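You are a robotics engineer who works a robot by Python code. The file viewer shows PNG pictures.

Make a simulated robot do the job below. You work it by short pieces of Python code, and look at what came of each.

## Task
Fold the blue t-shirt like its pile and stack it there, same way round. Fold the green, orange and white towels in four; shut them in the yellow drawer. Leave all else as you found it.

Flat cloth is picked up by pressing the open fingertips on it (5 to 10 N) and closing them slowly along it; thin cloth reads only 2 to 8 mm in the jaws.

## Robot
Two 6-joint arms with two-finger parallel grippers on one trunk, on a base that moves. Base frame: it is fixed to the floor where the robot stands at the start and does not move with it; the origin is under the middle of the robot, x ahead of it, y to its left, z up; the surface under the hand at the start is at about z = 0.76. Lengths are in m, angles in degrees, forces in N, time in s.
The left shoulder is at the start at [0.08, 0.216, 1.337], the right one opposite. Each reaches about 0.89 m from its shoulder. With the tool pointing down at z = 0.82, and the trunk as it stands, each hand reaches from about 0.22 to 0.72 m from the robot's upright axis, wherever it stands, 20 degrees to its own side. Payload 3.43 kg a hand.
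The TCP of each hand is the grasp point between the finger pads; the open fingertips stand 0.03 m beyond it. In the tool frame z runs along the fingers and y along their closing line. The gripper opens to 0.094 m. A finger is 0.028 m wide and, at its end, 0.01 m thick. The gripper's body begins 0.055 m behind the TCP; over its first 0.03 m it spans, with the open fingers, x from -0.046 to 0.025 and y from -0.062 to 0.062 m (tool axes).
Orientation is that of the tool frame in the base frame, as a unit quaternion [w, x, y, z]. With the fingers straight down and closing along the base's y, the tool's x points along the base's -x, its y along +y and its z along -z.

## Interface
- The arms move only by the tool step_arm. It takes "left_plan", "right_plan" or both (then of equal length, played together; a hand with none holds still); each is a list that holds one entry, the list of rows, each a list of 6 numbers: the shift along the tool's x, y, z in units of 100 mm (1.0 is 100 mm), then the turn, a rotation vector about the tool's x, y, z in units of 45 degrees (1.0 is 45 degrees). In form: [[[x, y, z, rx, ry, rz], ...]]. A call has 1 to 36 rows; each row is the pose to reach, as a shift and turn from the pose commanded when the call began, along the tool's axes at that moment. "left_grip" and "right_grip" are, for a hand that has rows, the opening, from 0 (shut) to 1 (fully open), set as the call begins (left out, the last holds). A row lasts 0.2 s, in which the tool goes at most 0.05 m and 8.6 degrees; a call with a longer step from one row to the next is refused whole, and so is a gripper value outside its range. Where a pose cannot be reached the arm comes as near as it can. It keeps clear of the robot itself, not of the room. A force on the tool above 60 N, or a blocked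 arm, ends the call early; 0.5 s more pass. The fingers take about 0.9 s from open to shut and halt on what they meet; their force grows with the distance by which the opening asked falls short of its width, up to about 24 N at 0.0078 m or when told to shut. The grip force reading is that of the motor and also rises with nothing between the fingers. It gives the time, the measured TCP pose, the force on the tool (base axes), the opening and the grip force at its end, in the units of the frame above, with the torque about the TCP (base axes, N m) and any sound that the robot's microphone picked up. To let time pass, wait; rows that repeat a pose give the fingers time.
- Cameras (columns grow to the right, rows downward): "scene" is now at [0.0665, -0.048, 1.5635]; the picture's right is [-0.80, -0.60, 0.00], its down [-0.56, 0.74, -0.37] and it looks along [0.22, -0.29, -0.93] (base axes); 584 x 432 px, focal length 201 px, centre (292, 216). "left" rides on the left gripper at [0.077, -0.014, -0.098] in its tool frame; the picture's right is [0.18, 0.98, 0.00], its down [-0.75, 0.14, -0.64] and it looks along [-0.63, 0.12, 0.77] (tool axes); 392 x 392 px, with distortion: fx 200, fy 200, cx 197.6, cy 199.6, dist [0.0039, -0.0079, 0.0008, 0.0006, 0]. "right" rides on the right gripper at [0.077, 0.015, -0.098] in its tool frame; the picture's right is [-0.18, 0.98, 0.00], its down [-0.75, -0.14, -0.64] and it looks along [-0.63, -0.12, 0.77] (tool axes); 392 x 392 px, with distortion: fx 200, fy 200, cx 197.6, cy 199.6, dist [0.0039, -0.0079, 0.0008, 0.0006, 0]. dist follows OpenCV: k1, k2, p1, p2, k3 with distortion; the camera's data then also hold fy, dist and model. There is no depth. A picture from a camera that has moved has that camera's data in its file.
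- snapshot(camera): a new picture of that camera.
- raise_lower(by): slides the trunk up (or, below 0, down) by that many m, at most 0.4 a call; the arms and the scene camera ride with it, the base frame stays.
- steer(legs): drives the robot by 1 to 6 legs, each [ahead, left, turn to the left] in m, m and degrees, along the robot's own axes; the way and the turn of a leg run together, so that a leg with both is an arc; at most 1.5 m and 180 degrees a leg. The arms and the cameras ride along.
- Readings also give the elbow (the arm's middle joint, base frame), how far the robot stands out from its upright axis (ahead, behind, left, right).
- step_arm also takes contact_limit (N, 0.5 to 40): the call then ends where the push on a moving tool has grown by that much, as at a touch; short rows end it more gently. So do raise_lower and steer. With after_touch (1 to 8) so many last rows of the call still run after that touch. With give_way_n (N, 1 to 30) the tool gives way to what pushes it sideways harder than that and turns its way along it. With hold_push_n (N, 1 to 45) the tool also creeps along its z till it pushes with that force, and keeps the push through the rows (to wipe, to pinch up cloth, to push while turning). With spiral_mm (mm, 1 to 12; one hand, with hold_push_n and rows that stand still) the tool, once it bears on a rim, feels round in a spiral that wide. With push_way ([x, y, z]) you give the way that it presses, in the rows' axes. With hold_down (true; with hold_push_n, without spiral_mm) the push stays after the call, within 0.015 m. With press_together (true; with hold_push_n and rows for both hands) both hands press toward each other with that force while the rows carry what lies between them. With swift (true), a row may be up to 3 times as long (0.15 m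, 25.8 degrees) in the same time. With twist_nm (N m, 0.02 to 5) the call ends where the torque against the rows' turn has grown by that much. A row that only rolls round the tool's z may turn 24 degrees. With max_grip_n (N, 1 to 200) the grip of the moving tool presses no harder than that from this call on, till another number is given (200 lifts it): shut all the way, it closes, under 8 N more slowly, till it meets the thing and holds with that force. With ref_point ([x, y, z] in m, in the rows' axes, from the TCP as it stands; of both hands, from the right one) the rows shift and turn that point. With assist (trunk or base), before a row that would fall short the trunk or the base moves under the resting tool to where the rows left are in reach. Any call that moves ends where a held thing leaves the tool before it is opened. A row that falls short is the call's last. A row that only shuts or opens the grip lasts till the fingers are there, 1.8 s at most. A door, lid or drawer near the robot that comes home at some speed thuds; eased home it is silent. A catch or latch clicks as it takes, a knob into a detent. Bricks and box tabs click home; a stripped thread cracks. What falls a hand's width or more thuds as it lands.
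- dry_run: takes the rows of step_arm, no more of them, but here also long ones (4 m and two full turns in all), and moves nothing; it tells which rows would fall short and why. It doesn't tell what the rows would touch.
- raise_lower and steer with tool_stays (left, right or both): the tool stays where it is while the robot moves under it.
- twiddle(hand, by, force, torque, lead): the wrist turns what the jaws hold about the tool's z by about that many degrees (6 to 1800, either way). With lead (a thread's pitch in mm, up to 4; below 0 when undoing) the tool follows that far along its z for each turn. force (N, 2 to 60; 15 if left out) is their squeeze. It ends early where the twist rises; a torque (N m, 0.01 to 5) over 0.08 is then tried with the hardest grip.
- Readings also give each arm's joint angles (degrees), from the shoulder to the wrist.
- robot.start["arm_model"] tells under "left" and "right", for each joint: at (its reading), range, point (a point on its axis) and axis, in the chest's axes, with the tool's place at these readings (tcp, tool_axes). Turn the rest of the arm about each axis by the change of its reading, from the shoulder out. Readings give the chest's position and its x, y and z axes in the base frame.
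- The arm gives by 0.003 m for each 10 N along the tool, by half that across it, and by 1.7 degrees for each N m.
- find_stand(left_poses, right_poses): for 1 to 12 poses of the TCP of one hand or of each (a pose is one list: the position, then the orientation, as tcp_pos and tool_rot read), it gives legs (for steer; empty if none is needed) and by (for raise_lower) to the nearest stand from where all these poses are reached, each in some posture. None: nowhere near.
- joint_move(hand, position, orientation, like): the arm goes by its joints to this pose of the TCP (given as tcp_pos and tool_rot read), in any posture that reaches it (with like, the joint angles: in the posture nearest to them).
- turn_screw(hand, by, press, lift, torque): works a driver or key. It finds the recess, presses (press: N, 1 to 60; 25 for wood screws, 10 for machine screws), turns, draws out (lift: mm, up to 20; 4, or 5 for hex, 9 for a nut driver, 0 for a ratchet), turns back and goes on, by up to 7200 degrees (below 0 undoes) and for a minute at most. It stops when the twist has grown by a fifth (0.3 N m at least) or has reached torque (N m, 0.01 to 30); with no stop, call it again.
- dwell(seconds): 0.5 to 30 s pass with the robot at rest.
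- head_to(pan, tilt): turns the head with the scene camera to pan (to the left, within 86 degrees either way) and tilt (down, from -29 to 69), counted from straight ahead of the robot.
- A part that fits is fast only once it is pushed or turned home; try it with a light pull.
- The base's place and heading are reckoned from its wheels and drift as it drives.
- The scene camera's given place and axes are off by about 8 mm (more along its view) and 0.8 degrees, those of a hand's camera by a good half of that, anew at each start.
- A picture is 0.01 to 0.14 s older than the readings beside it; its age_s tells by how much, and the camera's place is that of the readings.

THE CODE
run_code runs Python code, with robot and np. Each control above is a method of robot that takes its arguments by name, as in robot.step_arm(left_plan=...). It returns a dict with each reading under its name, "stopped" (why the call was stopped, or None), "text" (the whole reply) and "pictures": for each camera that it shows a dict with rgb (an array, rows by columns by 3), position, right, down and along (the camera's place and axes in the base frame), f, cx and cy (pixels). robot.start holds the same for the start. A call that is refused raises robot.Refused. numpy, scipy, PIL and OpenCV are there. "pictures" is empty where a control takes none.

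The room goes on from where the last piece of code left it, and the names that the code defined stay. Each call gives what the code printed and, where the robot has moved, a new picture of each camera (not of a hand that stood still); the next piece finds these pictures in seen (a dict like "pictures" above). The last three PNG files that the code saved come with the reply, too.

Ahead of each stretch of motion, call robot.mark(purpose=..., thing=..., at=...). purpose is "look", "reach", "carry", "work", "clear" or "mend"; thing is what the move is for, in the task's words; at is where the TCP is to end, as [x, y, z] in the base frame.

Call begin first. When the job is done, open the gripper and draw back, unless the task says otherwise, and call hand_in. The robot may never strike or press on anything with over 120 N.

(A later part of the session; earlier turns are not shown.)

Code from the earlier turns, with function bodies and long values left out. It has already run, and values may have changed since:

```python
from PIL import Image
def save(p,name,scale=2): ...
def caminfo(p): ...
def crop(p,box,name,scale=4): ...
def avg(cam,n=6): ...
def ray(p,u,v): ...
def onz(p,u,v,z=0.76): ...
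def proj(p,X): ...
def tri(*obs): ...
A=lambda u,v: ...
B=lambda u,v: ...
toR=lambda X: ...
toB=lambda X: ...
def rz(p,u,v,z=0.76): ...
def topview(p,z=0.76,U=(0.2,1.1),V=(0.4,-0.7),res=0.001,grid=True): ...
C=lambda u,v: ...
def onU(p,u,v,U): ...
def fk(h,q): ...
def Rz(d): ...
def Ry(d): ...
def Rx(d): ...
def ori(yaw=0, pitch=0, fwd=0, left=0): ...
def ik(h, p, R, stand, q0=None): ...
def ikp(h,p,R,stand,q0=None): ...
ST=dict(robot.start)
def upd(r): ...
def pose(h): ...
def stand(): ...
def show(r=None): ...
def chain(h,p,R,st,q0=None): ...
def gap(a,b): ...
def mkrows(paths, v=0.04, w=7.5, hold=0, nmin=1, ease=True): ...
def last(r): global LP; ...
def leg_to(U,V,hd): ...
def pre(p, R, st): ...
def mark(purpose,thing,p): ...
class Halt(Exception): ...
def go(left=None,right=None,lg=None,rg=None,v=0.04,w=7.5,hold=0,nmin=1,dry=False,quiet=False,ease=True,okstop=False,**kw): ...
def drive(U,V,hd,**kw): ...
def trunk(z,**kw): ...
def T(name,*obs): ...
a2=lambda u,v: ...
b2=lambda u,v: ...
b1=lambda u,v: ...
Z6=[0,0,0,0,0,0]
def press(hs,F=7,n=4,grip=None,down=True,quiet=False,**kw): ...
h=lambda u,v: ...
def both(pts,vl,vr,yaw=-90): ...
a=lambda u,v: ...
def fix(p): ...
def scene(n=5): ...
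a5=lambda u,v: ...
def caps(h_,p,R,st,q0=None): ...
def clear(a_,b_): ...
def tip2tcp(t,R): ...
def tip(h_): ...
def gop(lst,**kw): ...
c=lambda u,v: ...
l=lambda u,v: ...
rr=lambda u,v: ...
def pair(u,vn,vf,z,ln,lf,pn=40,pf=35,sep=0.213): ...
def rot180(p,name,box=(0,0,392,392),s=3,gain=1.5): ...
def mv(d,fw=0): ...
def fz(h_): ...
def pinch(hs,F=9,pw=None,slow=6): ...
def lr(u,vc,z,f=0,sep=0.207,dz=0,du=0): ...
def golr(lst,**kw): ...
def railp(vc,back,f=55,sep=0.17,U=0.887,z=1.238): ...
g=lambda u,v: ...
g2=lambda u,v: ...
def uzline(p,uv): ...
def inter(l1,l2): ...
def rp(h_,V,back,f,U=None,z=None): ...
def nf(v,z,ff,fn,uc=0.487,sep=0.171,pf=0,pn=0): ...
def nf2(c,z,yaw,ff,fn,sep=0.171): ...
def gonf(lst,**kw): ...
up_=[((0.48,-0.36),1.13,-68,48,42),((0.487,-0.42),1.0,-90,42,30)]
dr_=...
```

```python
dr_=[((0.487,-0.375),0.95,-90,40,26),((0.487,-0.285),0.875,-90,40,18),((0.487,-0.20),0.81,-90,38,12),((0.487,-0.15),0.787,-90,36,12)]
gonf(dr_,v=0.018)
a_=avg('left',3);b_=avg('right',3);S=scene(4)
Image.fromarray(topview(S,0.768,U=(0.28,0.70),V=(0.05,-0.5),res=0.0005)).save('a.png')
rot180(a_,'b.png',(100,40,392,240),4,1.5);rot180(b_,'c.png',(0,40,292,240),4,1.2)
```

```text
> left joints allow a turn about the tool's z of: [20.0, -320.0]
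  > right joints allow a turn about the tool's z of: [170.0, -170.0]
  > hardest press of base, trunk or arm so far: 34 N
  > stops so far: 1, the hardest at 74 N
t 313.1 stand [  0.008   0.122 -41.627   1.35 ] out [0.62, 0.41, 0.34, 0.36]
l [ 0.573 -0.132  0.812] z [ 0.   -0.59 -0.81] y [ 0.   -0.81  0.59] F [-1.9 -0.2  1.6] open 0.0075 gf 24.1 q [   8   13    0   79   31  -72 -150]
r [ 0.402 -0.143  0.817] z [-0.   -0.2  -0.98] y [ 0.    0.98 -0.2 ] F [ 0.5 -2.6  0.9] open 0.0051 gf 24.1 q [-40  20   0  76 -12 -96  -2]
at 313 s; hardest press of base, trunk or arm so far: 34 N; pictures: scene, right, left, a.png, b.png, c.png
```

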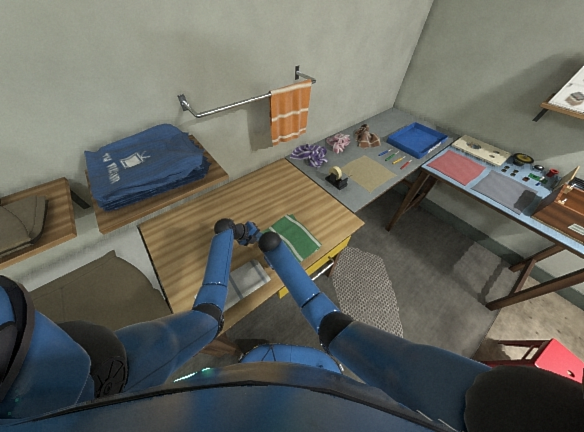

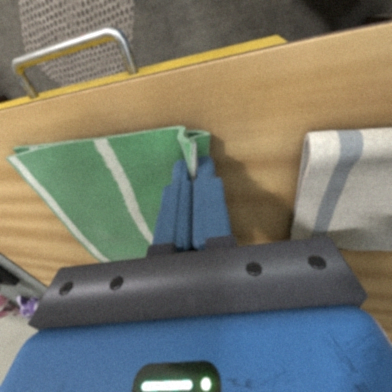

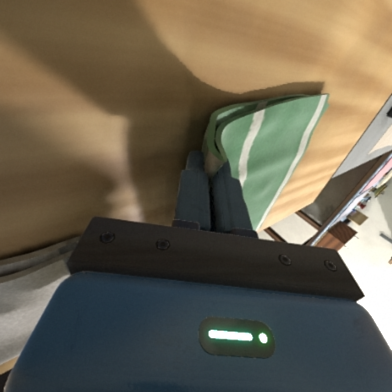

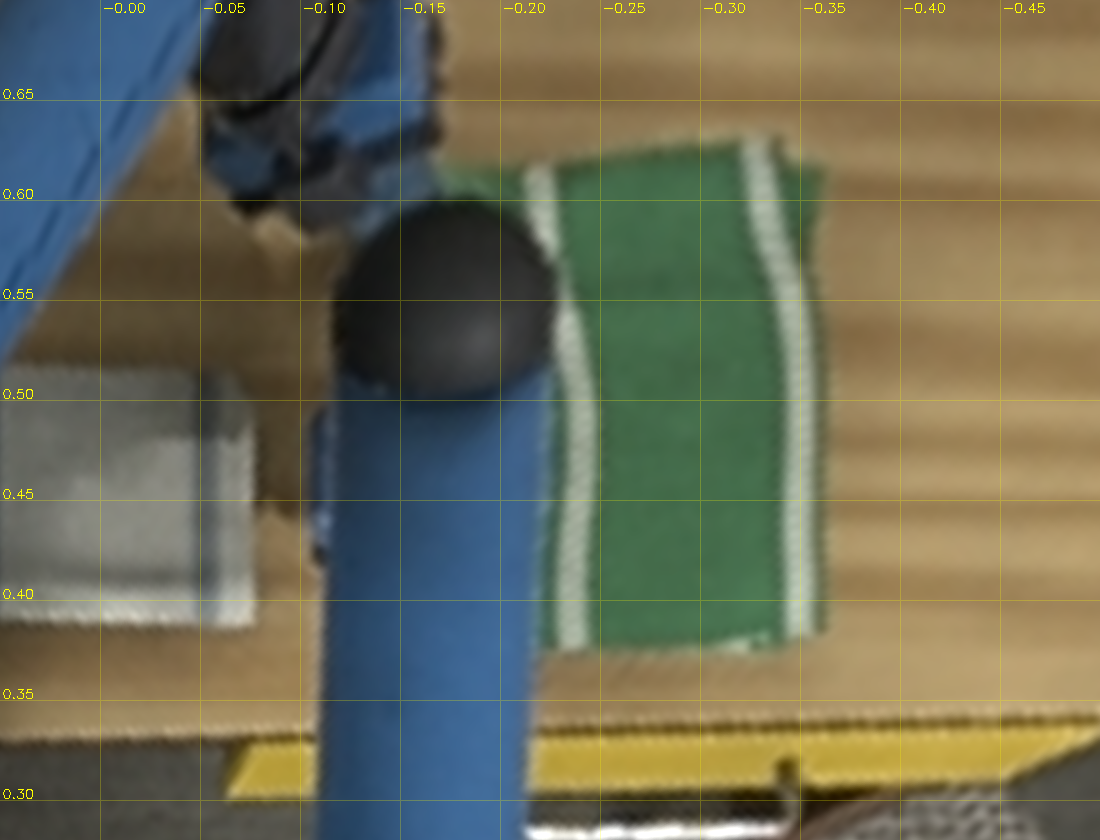

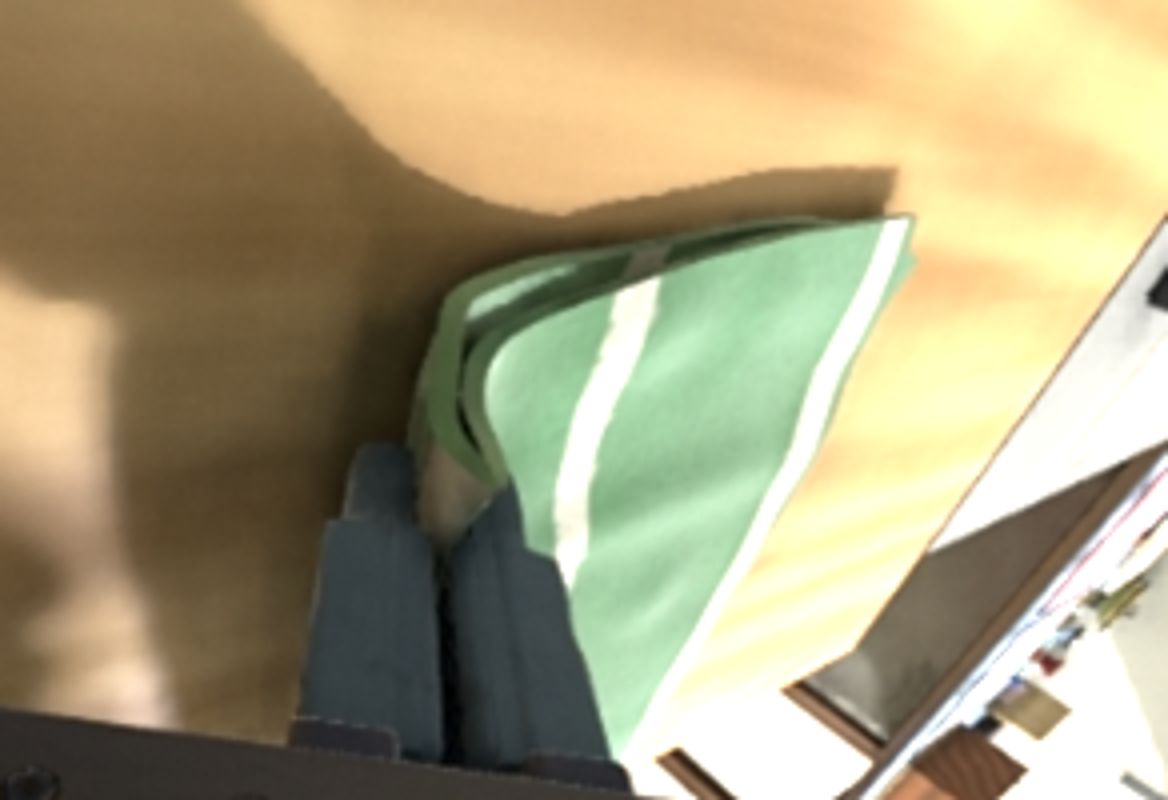

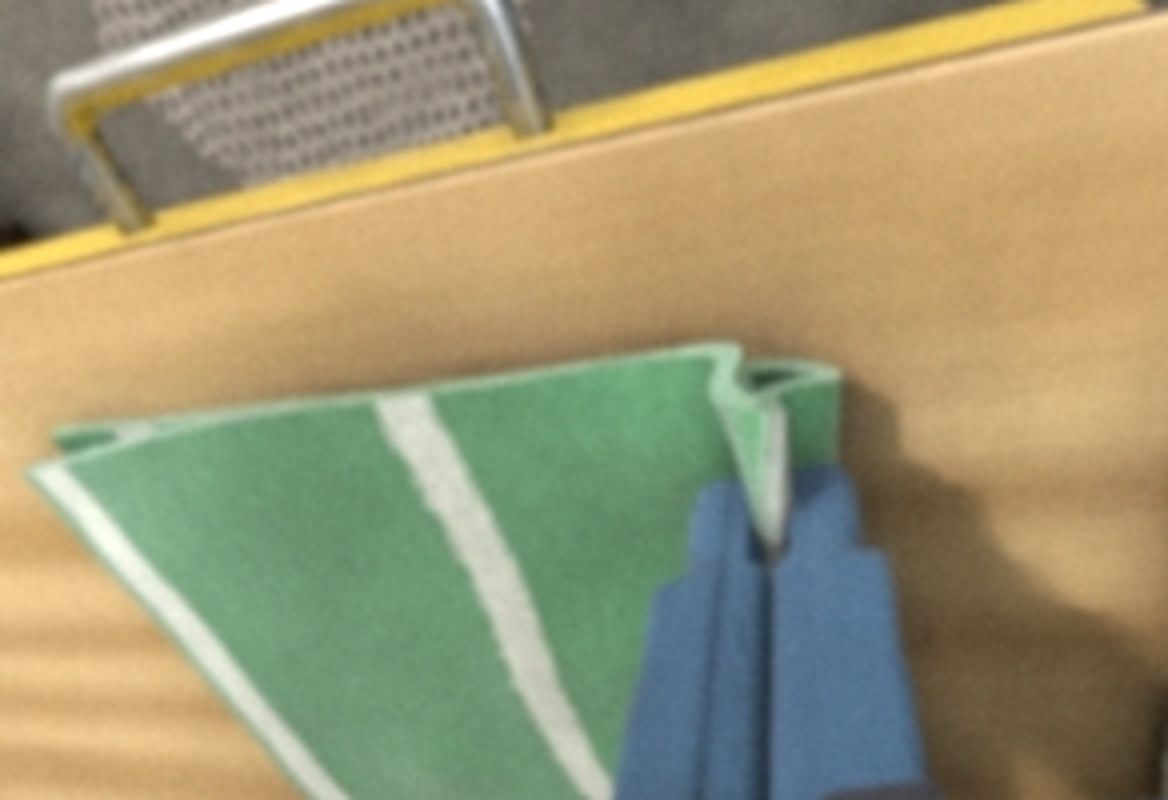

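```python
pl,Rl=pose('left');pr,Rr=pose('right')
go(left=[(pl+[0,0.006,0],Rl)],right=[(pr+[0,0.02,-0.002],Rr)],v=0.012,quiet=True)
mark('clear','green towel',[0.487,-0.1,0.95])
pl,Rl=pose('left');pr,Rr=pose('right')
go(left=[(pl+[0,0.004,0.004],Rl)],right=[(pr+[0,0.006,0.003],Rr)],lg=0.34,rg=0.34,nmin=3,quiet=True)
go(left=[(pl+[0,0.03,0.04],Rl),([0.52,-0.03,0.96],Rz(-65)@ori(-90,0,38))],right=[(pr+[0,0.015,0.045],Rr),([0.37,-0.17,0.96],Rz(-65)@ori(90,0,25))],v=0.035)
S=scene(4);Image.fromarray(topview(S,0.768,U=(0.28,0.70),V=(0.05,-0.5),res=0.0005)).save('a.png')
```

```text
> left joints allow a turn about the tool's z of: [50.0, -290.0]
  > right joints allow a turn about the tool's z of: [200.0, -130.0]
  > hardest press of base, trunk or arm so far: 34 N
  > stops so far: 1, the hardest at 74 N
t 317.6 stand [  0.009   0.122 -41.627   1.35 ] out [0.53, 0.41, 0.35, 0.36]
l [ 0.521 -0.03   0.96 ] z [ 0.26 -0.56 -0.79] y [ 0.33 -0.72  0.61] F [-1.8  0.5  0.3] open 0.0315 gf 0.1 q [  12   -5    0  127   21  -89 -120]
r [ 0.369 -0.17   0.96 ] z [ 0.19 -0.38 -0.91] y [-0.39  0.82 -0.42] F [-1.1 -0.4  0.9] open 0.0322 gf 0.1 q [ -42   13    0  110  -24 -109  -36]
at 318 s; hardest press of base, trunk or arm so far: 34 N; pictures: scene, right, left, a.png
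```

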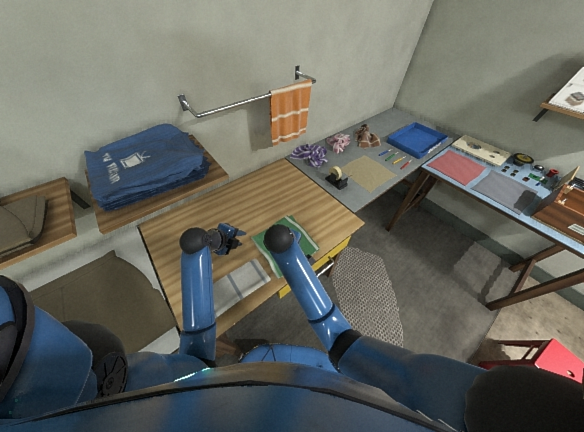

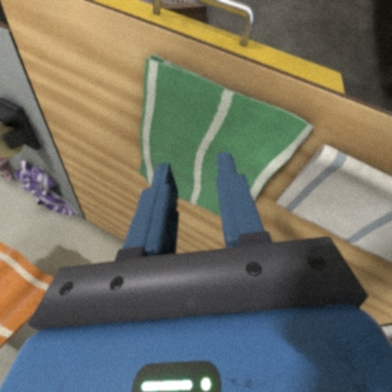

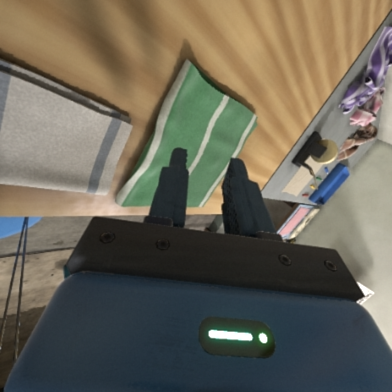

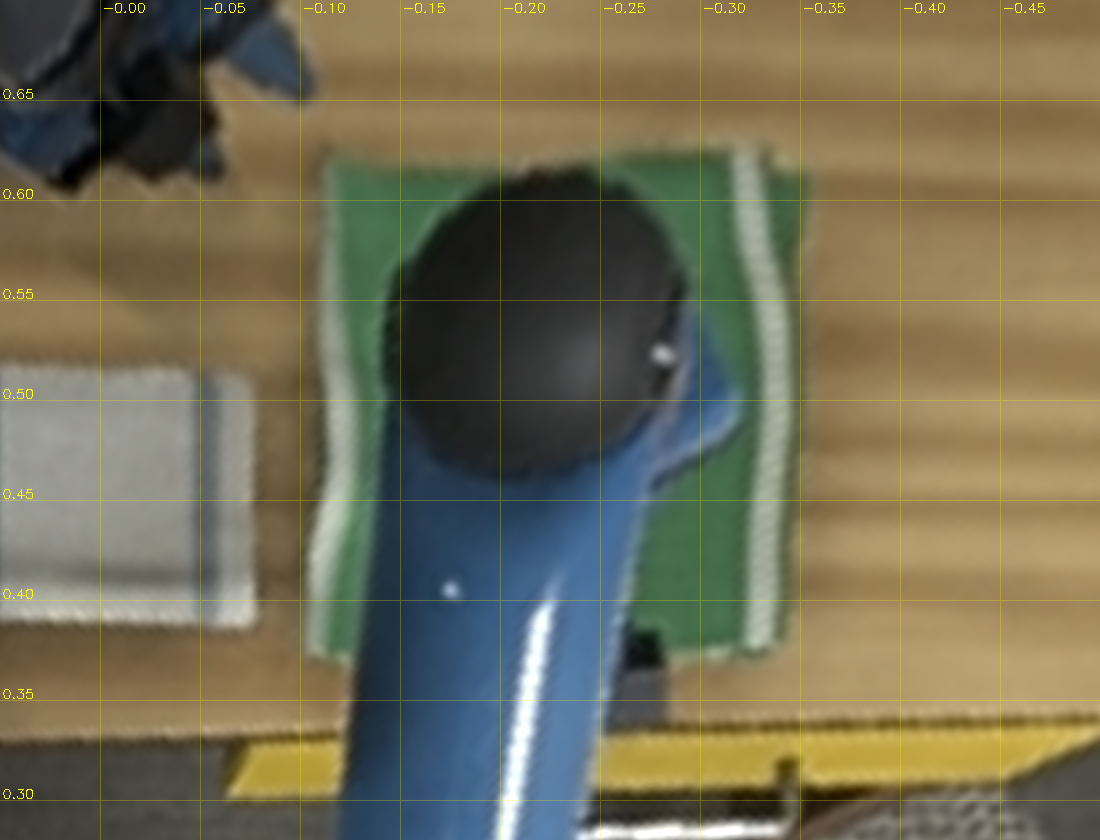

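```python
mark('reach','orange towel',[0.87,-0.57,1.26])
drive(0.05,-0.56,0)
upd(robot.head_to(pan=0,tilt=50))
trunk(1.45)
golr([(0.64,-0.50,1.17,48,0.19),(0.82,-0.571,1.27,62,0.173)],lg=0.5,rg=0.5)
OL=avg('left',4);OR=avg('right',4)
rot180(OL,'a.png',(0,0,392,260),3,1.2);rot180(OR,'b.png',(0,0,392,260),3,1.3)
```

```text
> hardest press of base, trunk or arm so far: 34 N
  > stops so far: 1, the hardest at 74 N
t 322.1 stand [ 0.056 -0.557  0.333  1.353] out [0.53, 0.39, 0.37, 0.36]
l [ 0.53  -0.342  0.961] z [ 0.57 -0.24 -0.79] y [ 0.72 -0.31  0.61] F [-1.3 -0.6  1.6] open 0.0315 gf 0.1 q [  10   -6    0  129   19  -89 -118]
r [ 0.512 -0.547  0.96 ] z [ 0.39 -0.16 -0.91] y [-0.84  0.35 -0.42] F [ 0.7 -1.   0.1] open 0.0322 gf 0.1 q [ -41   11    0  112  -23 -109  -36]
  > hardest press of base, trunk or arm so far: 34 N
  > stops so far: 1, the hardest at 74 N
t 324.9 stand [ 0.056 -0.555  0.339  1.45 ] out [0.52, 0.39, 0.37, 0.36]
l [ 0.529 -0.342  1.058] z [ 0.57 -0.24 -0.79] y [ 0.72 -0.31  0.61] F [ 0.8 -2.5  0.6] open 0.0315 gf 0.1 q [  10   -6    0  129   19  -89 -118]
r [ 0.511 -0.546  1.058] z [ 0.39 -0.16 -0.91] y [-0.84  0.35 -0.42] F [0.  0.4 1.3] open 0.0322 gf 0.1 q [ -41   11    0  112  -23 -109  -36]
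  > left joints allow a turn about the tool's z of: [90.0, -250.0]
  > right joints allow a turn about the tool's z of: [250.0, -90.0]
  > hardest press of base, trunk or arm so far: 34 N
  > stops so far: 1, the hardest at 74 N
t 328.2 stand [ 0.056 -0.556  0.339  1.45 ] out [0.79, 0.39, 0.37, 0.36]
l [ 0.793 -0.486  1.284] z [ 0.88 -0.   -0.47] y [0.47 0.   0.88] F [-1.8 -2.4 -0.4] open 0.0475 gf 0.0 q [-17  37   0  98 -16 -75 -78]
r [ 0.792 -0.66   1.282] z [ 0.88  0.   -0.47] y [-0.47 -0.   -0.88] F [0.9 0.7 0.8] open 0.0472 gf 0.1 q [-13  36   0 101 -12 -75 -80]
at 328 s; hardest press of base, trunk or arm so far: 34 N; pictures: scene, right, left, a.png, b.png
```

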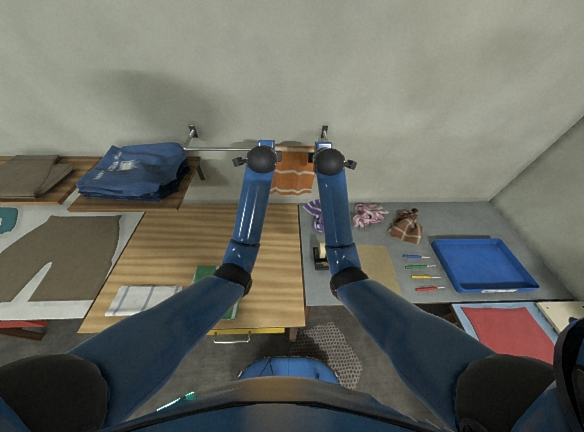

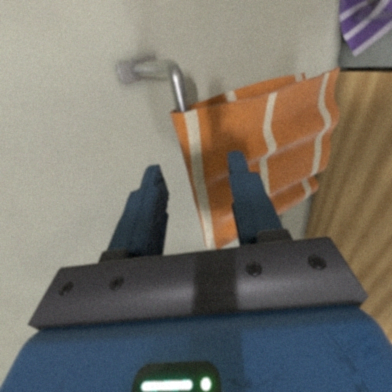

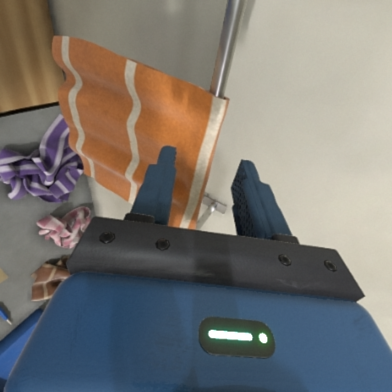

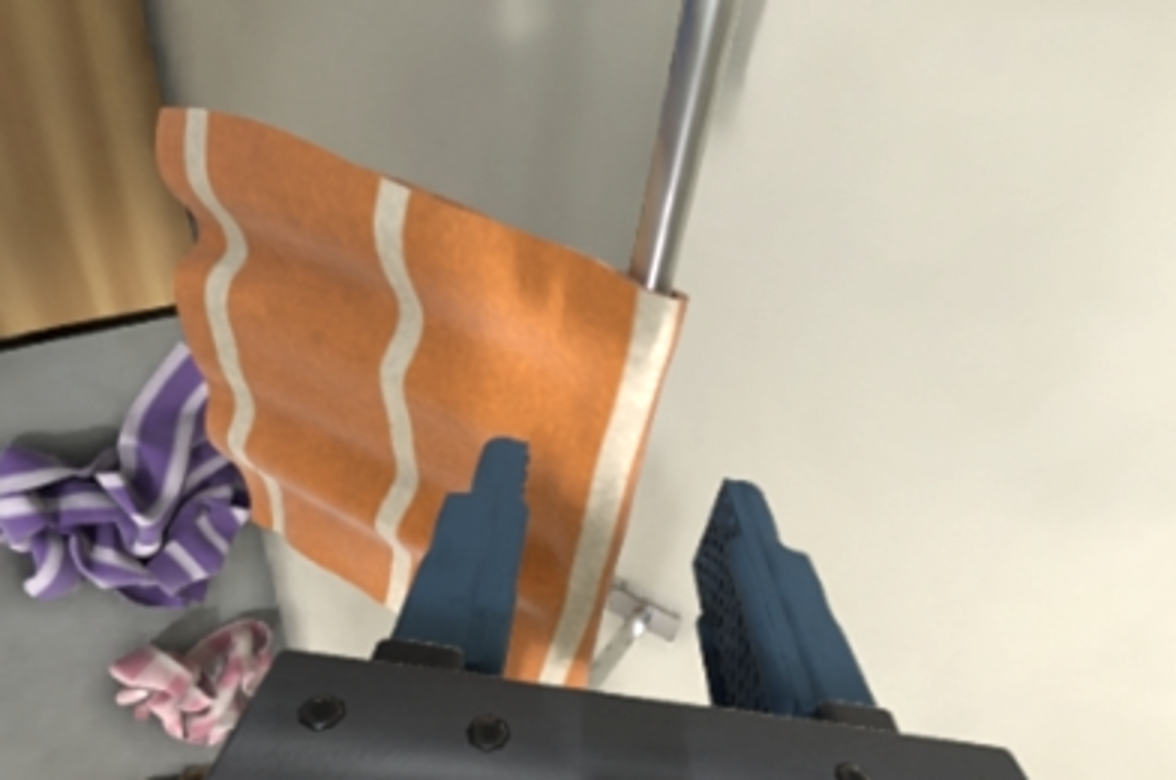

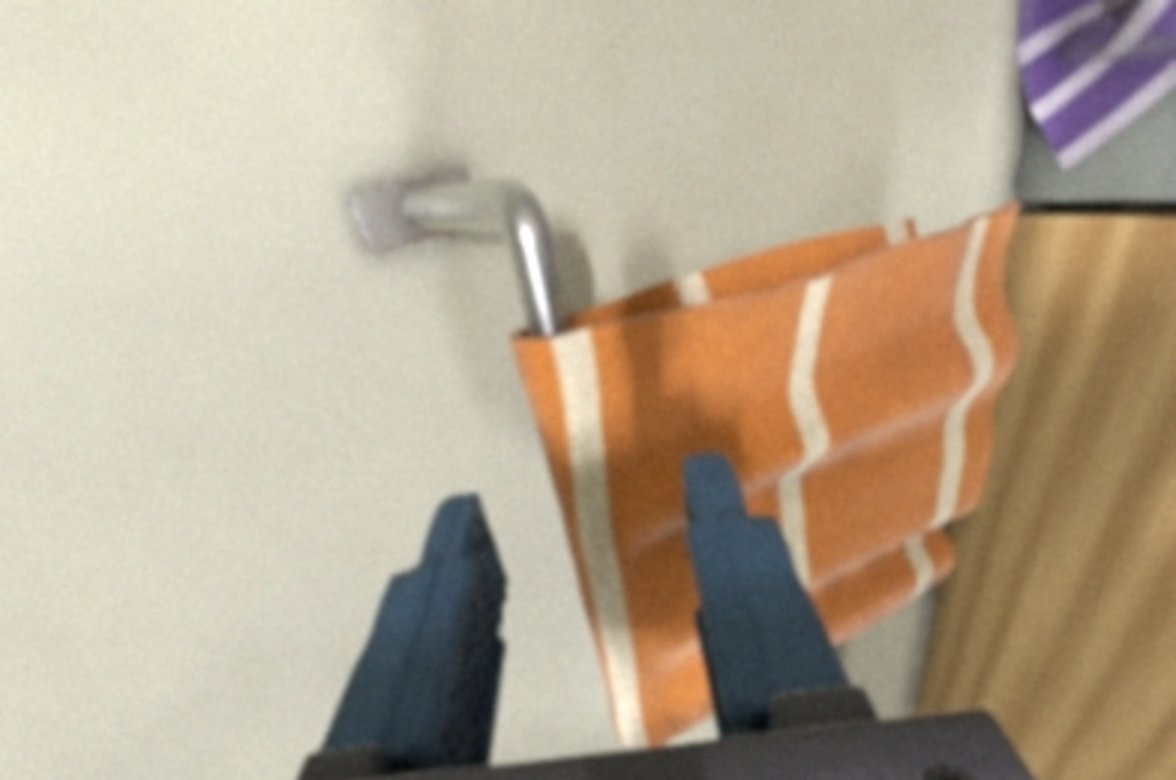

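```python
T('mid stripe R end',(OL,*g(398,606)),(OR,*g(820,280)))
T('bot stripe R end',(OL,*g(279,532)),(OR,*g(980,221)))
T('bot stripe L end',(OL,*g(197,109)),(OR,*g(924,588)))
T('plate R',(OL,*g(643,618)),(OR,*g(408,207)))
for n,p,uv in [('L',OL,(652,284)),('L',OL,(690,100)),('R',OR,(541,328)),('R',OR,(533,260)),('Ledge',OL,(657,292)),('Redge',OR,(572,333))]:
    print(n,[onU(p,*g(*uv),U).round(4).tolist() for U in (0.885,0.899)])
```

```text
mid stripe R end [ 0.906 -0.664  1.119] [0.0048, 0.0048]
bot stripe R end [ 0.911 -0.662  1.017] [0.004, 0.004]
bot stripe L end [ 0.904 -0.444  1.016] [0.0064, 0.0064]
plate R [ 1.059 -0.713  1.236] [0.0006, 0.0006]
L [[0.885, -0.4482, 1.2453], [0.899, -0.4511, 1.24]]
L [[0.885, -0.4053, 1.244], [0.899, -0.405, 1.2386]]
R [[0.885, -0.6865, 1.2467], [0.899, -0.6827, 1.2415]]
R [[0.885, -0.705, 1.2444], [0.899, -0.7025, 1.239]]
Ledge [[0.885, -0.4498, 1.2474], [0.899, -0.4529, 1.2423]]
Redge [[0.885, -0.682, 1.2367], [0.899, -0.6778, 1.2308]]
at 328 s; hardest press of base, trunk or arm so far: 34 N; pictures: none, as the robot has not moved
```

```python
RU,RZ=0.915,1.2295
mark('reach','orange towel',rp('left',-0.481,-0.008,64)[0])
go(left=[rp('left',-0.481,0.024,64)],right=[rp('right',-0.649,0.024,86)],v=0.025,w=6,quiet=True)
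OL2=avg('left',4);OR2=avg('right',4)
rot180(OL2,'a.png',(60,0,330,250),4,1.2);rot180(OR2,'b.png',(60,0,330,250),4,1.3)
```

```text
at 331 s; hardest press of base, trunk or arm so far: 34 N; pictures: scene, right, left, a.png, b.png
```

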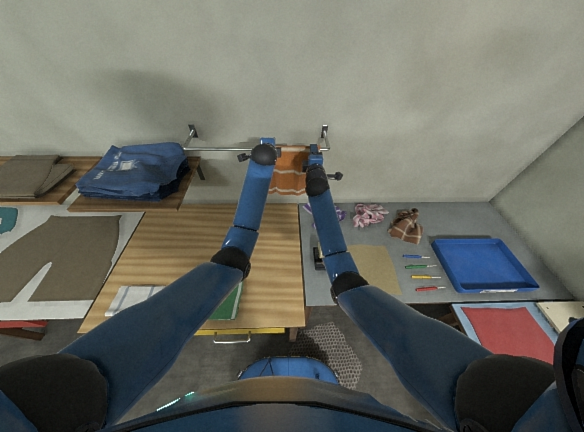

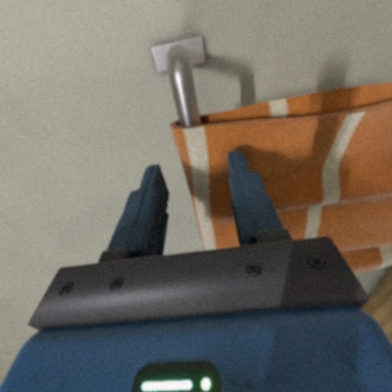

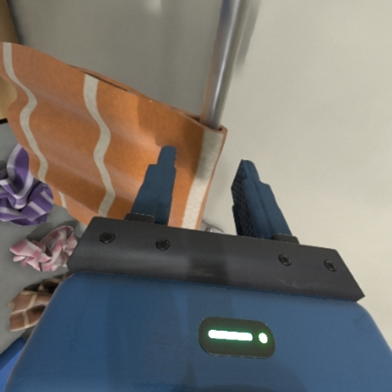

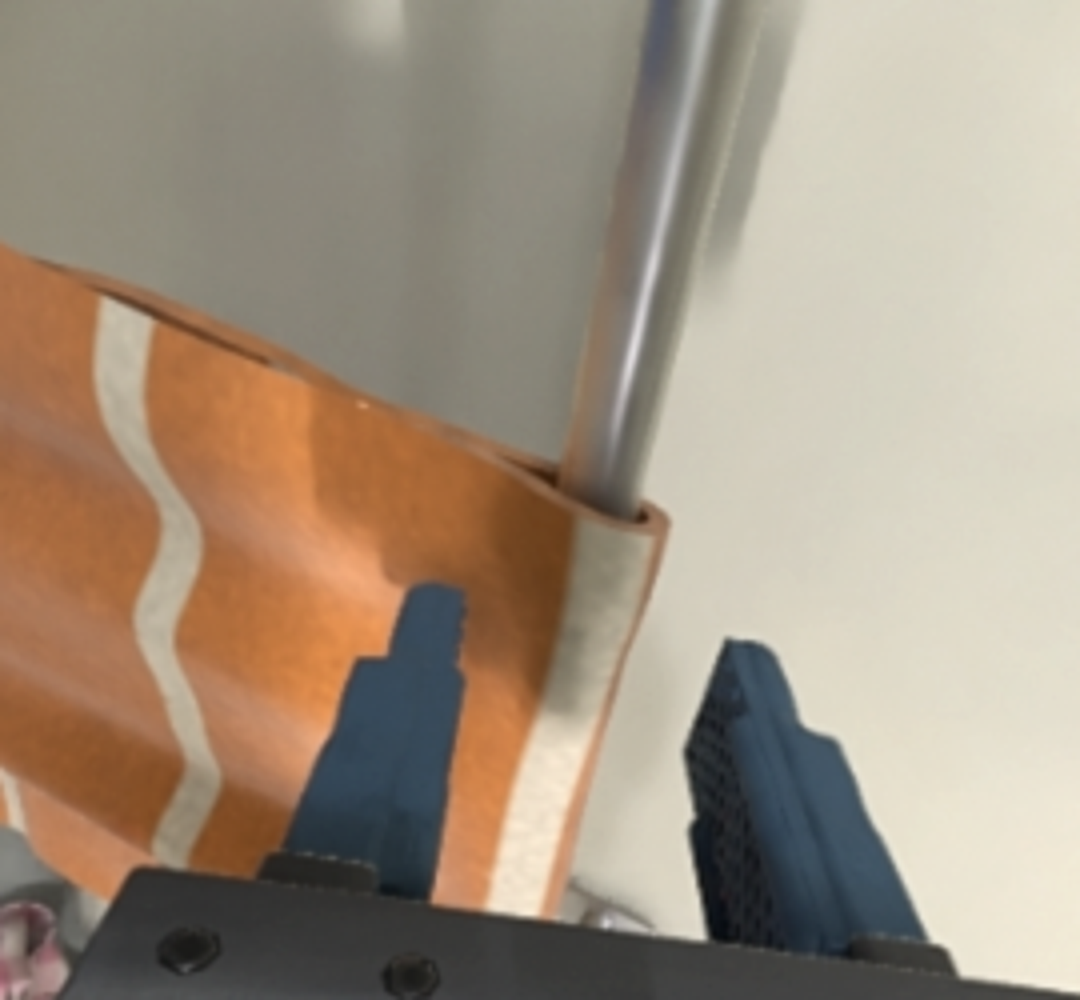

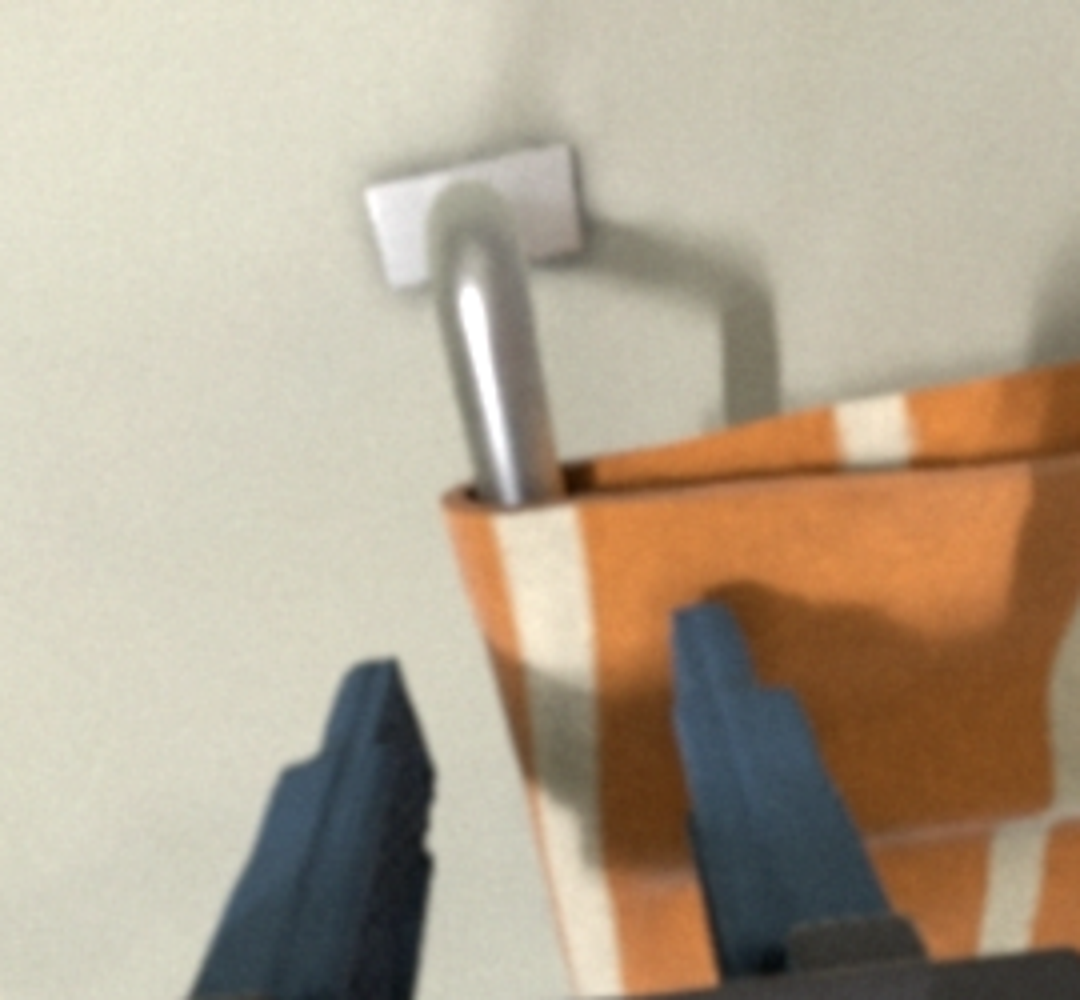

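```python
import inspect
print(stand(), tip('left'), tip('right'))
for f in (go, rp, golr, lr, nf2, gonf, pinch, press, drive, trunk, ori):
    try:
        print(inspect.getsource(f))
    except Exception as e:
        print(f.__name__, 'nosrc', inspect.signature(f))
S=scene(3)
save(S['rgb'],'s.png') if False else None
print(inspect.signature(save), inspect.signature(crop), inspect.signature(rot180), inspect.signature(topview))
```

```text
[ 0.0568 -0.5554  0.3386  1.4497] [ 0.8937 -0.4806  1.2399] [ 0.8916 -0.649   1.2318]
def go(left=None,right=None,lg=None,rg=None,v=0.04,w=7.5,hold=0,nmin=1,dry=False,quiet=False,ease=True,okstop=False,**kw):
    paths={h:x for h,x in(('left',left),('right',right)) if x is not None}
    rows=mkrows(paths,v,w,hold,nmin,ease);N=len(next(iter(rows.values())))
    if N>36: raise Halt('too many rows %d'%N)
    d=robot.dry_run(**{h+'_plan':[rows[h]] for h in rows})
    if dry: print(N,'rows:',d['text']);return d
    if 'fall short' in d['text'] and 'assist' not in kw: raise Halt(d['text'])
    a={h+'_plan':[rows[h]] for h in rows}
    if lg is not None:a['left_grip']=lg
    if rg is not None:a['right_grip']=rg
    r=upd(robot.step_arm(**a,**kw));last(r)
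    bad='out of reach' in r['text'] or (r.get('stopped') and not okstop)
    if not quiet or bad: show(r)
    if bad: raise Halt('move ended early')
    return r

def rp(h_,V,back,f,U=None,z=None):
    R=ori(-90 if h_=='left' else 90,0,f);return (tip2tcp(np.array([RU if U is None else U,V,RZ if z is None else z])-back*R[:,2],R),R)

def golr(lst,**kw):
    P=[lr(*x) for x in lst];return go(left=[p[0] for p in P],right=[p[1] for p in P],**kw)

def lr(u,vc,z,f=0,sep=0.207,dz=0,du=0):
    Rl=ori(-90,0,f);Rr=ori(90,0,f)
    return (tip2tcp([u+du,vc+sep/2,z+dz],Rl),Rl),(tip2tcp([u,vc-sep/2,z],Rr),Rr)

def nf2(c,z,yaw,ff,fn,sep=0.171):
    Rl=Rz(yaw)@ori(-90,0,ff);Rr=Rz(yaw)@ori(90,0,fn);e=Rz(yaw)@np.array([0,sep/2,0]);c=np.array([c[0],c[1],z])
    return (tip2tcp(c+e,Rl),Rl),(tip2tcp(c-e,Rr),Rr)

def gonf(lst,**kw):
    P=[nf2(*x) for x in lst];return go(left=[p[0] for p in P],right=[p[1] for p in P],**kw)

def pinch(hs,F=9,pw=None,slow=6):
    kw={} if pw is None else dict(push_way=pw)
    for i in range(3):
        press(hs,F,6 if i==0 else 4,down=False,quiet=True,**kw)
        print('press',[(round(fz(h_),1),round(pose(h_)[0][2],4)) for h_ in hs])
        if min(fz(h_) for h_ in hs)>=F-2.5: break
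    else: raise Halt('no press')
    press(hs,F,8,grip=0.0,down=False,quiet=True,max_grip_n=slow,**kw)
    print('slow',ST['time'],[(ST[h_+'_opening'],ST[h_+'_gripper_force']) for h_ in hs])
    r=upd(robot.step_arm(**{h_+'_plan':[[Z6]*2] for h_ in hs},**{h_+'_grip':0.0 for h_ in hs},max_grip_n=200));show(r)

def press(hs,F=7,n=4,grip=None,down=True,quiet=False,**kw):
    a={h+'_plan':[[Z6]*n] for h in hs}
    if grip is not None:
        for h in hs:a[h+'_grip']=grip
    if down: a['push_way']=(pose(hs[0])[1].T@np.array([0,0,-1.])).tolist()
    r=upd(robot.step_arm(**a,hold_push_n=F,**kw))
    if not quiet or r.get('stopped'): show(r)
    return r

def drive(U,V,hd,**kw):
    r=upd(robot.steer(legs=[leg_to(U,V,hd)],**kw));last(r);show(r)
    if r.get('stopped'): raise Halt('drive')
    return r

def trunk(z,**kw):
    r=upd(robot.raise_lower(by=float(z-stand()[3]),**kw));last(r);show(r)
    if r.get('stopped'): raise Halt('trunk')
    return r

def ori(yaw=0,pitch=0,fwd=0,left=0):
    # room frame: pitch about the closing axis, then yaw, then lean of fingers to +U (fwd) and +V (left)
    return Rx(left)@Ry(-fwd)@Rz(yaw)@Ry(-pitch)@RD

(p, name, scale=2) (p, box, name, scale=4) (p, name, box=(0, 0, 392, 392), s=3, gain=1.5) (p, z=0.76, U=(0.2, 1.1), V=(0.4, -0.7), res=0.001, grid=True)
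at 331 s; hardest press of base, trunk or arm so far: 34 N; pictures: none, as the robot has not moved
```

```python
OL=avg('left',3);OR=avg('right',3)
rot180(OL,'ol.png',s=2);rot180(OR,'or.png',s=2)
save(S,'s.png',2)
print(pose('left'),pose('right'),ST['left_opening'],ST['right_opening'])
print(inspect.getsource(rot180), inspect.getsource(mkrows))
```

```text
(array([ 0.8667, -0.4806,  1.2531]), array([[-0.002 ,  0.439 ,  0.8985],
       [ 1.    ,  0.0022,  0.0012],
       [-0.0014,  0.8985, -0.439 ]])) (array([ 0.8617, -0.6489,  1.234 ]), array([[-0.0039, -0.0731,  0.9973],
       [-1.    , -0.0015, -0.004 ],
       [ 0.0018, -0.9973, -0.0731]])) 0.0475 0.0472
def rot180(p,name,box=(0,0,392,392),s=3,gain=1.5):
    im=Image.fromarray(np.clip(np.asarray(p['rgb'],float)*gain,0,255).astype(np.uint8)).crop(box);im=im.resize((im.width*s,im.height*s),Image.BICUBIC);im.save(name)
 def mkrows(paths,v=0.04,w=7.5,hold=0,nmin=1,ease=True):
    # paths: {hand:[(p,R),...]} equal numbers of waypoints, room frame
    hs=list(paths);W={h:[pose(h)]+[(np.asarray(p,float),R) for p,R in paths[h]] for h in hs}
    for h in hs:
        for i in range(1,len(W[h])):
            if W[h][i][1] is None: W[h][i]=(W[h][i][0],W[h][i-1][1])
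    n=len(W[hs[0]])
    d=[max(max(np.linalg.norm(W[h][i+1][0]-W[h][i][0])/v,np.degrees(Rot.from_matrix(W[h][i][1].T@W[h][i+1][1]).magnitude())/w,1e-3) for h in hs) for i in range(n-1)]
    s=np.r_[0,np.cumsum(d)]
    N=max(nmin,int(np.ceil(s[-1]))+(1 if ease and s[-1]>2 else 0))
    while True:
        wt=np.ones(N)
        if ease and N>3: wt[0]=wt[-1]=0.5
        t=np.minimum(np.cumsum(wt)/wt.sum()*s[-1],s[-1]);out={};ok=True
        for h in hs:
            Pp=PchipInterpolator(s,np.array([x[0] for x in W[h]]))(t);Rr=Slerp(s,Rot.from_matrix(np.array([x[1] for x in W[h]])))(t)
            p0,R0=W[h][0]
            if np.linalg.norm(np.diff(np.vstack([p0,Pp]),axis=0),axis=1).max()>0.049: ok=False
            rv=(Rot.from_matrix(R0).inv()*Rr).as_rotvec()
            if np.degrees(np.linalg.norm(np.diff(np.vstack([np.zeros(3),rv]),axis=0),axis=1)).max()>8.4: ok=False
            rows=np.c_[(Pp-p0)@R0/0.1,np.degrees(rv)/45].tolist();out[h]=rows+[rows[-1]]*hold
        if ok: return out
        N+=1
at 331 s; hardest press of base, trunk or arm so far: 34 N; pictures: ol.png, or.png, s.png
```

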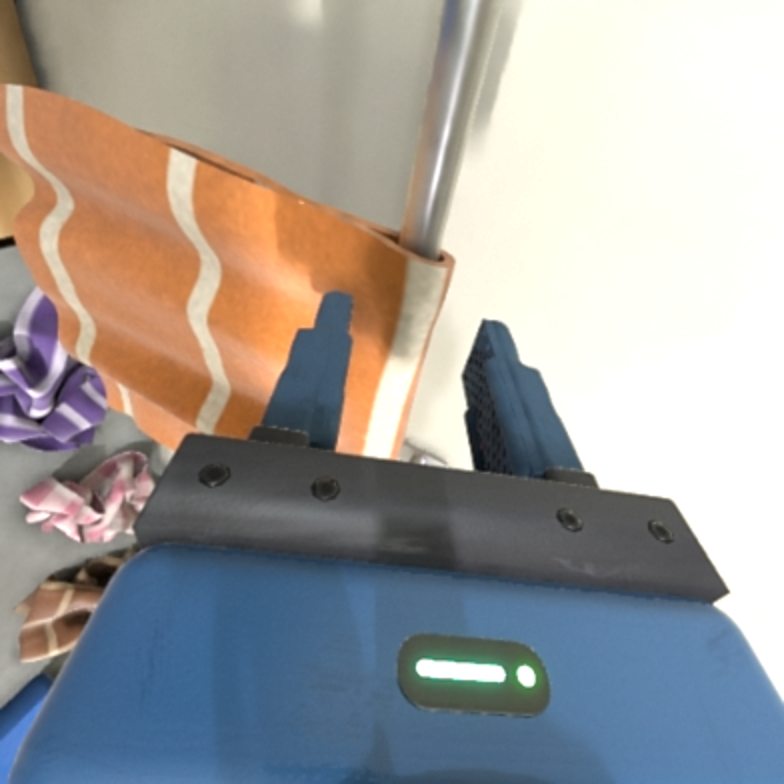

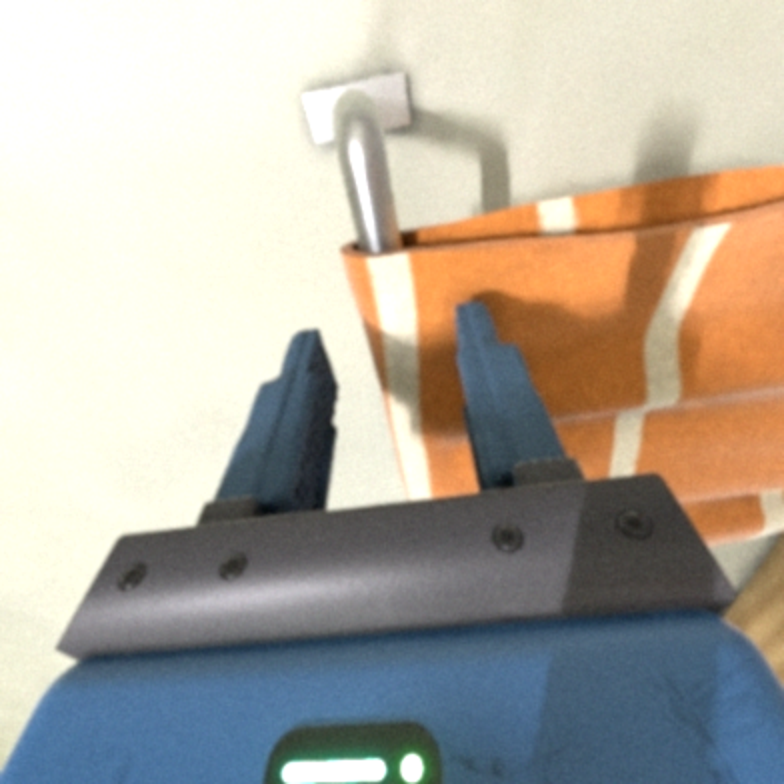

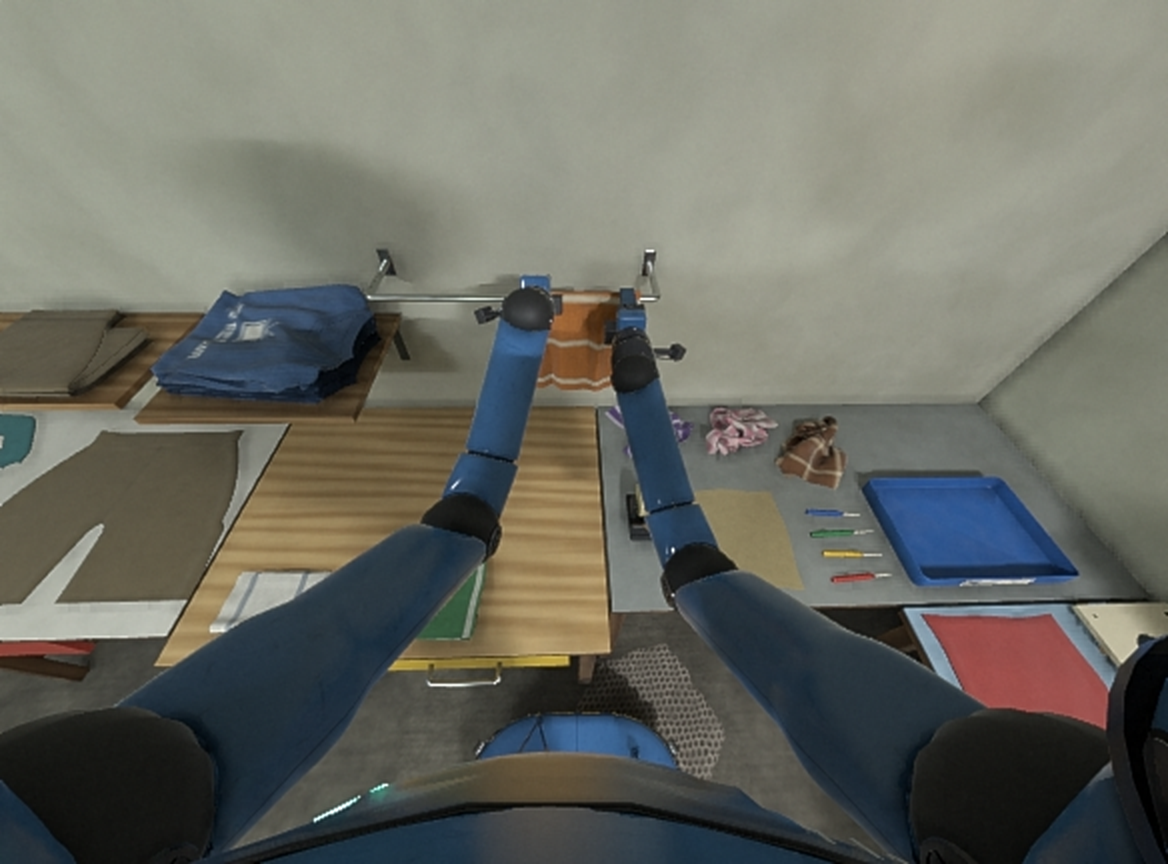

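```python
mark('reach','orange towel',[RU-0.02,-0.565,RZ])
go(left=[rp('left',-0.481,-0.007,64)],right=[rp('right',-0.649,-0.007,86)],v=0.012)
r=upd(robot.step_arm(left_plan=[[Z6]*4],right_plan=[[Z6]*4],left_grip=0,right_grip=0,max_grip_n=10));show(r)
OL=avg('left',2);OR=avg('right',2)
rot180(OL,'ol.png',box=(100,60,300,260),s=4,gain=1.2);rot180(OR,'or.png',box=(100,60,300,260),s=4,gain=1.2)
```

```text
> left joints allow a turn about the tool's z of: [90.0, -240.0]
  > right joints allow a turn about the tool's z of: [230.0, -110.0]
  > hardest press of base, trunk or arm so far: 34 N
  > stops so far: 1, the hardest at 74 N
t 332.3 stand [ 0.057 -0.555  0.339  1.45 ] out [0.89, 0.39, 0.37, 0.36]
l [ 0.894 -0.481  1.24 ] z [ 0.9   0.   -0.43] y [ 0.43 -0.01  0.9 ] F [-1.3 -2.6  1. ] open 0.0475 gf 0.0 q [-14  47   0  69 -16 -53 -75]
r [ 0.892 -0.65   1.231] z [ 1.    0.   -0.06] y [-0.06 -0.   -1.  ] F [-1.1  0.1  2.3] open 0.0472 gf 0.1 q [-12  38   0  70 -31 -24 -60]
  > left joints allow a turn about the tool's z of: [90.0, -240.0]
  > right joints allow a turn about the tool's z of: [230.0, -110.0]
  > hardest press of base, trunk or arm so far: 34 N
  > stops so far: 1, the hardest at 74 N
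t 334.9 stand [ 0.057 -0.555  0.344  1.45 ] out [0.88, 0.39, 0.37, 0.36]
l [ 0.893 -0.481  1.238] z [ 0.9   0.01 -0.44] y [0.44 0.   0.9 ] F [-4.9 -1.2  0.9] open 0.0221 gf 9.2 q [-14  47   0  69 -16 -53 -74]
r [ 0.892 -0.649  1.231] z [ 1.    0.   -0.07] y [-0.07 -0.   -1.  ] F [-1.7  0.8 -0.2] open 0.0218 gf 8.1 q [-12  38   0  70 -31 -25 -60]
at 335 s; hardest press of base, trunk or arm so far: 34 N; pictures: scene, right, left, ol.png, or.png
```

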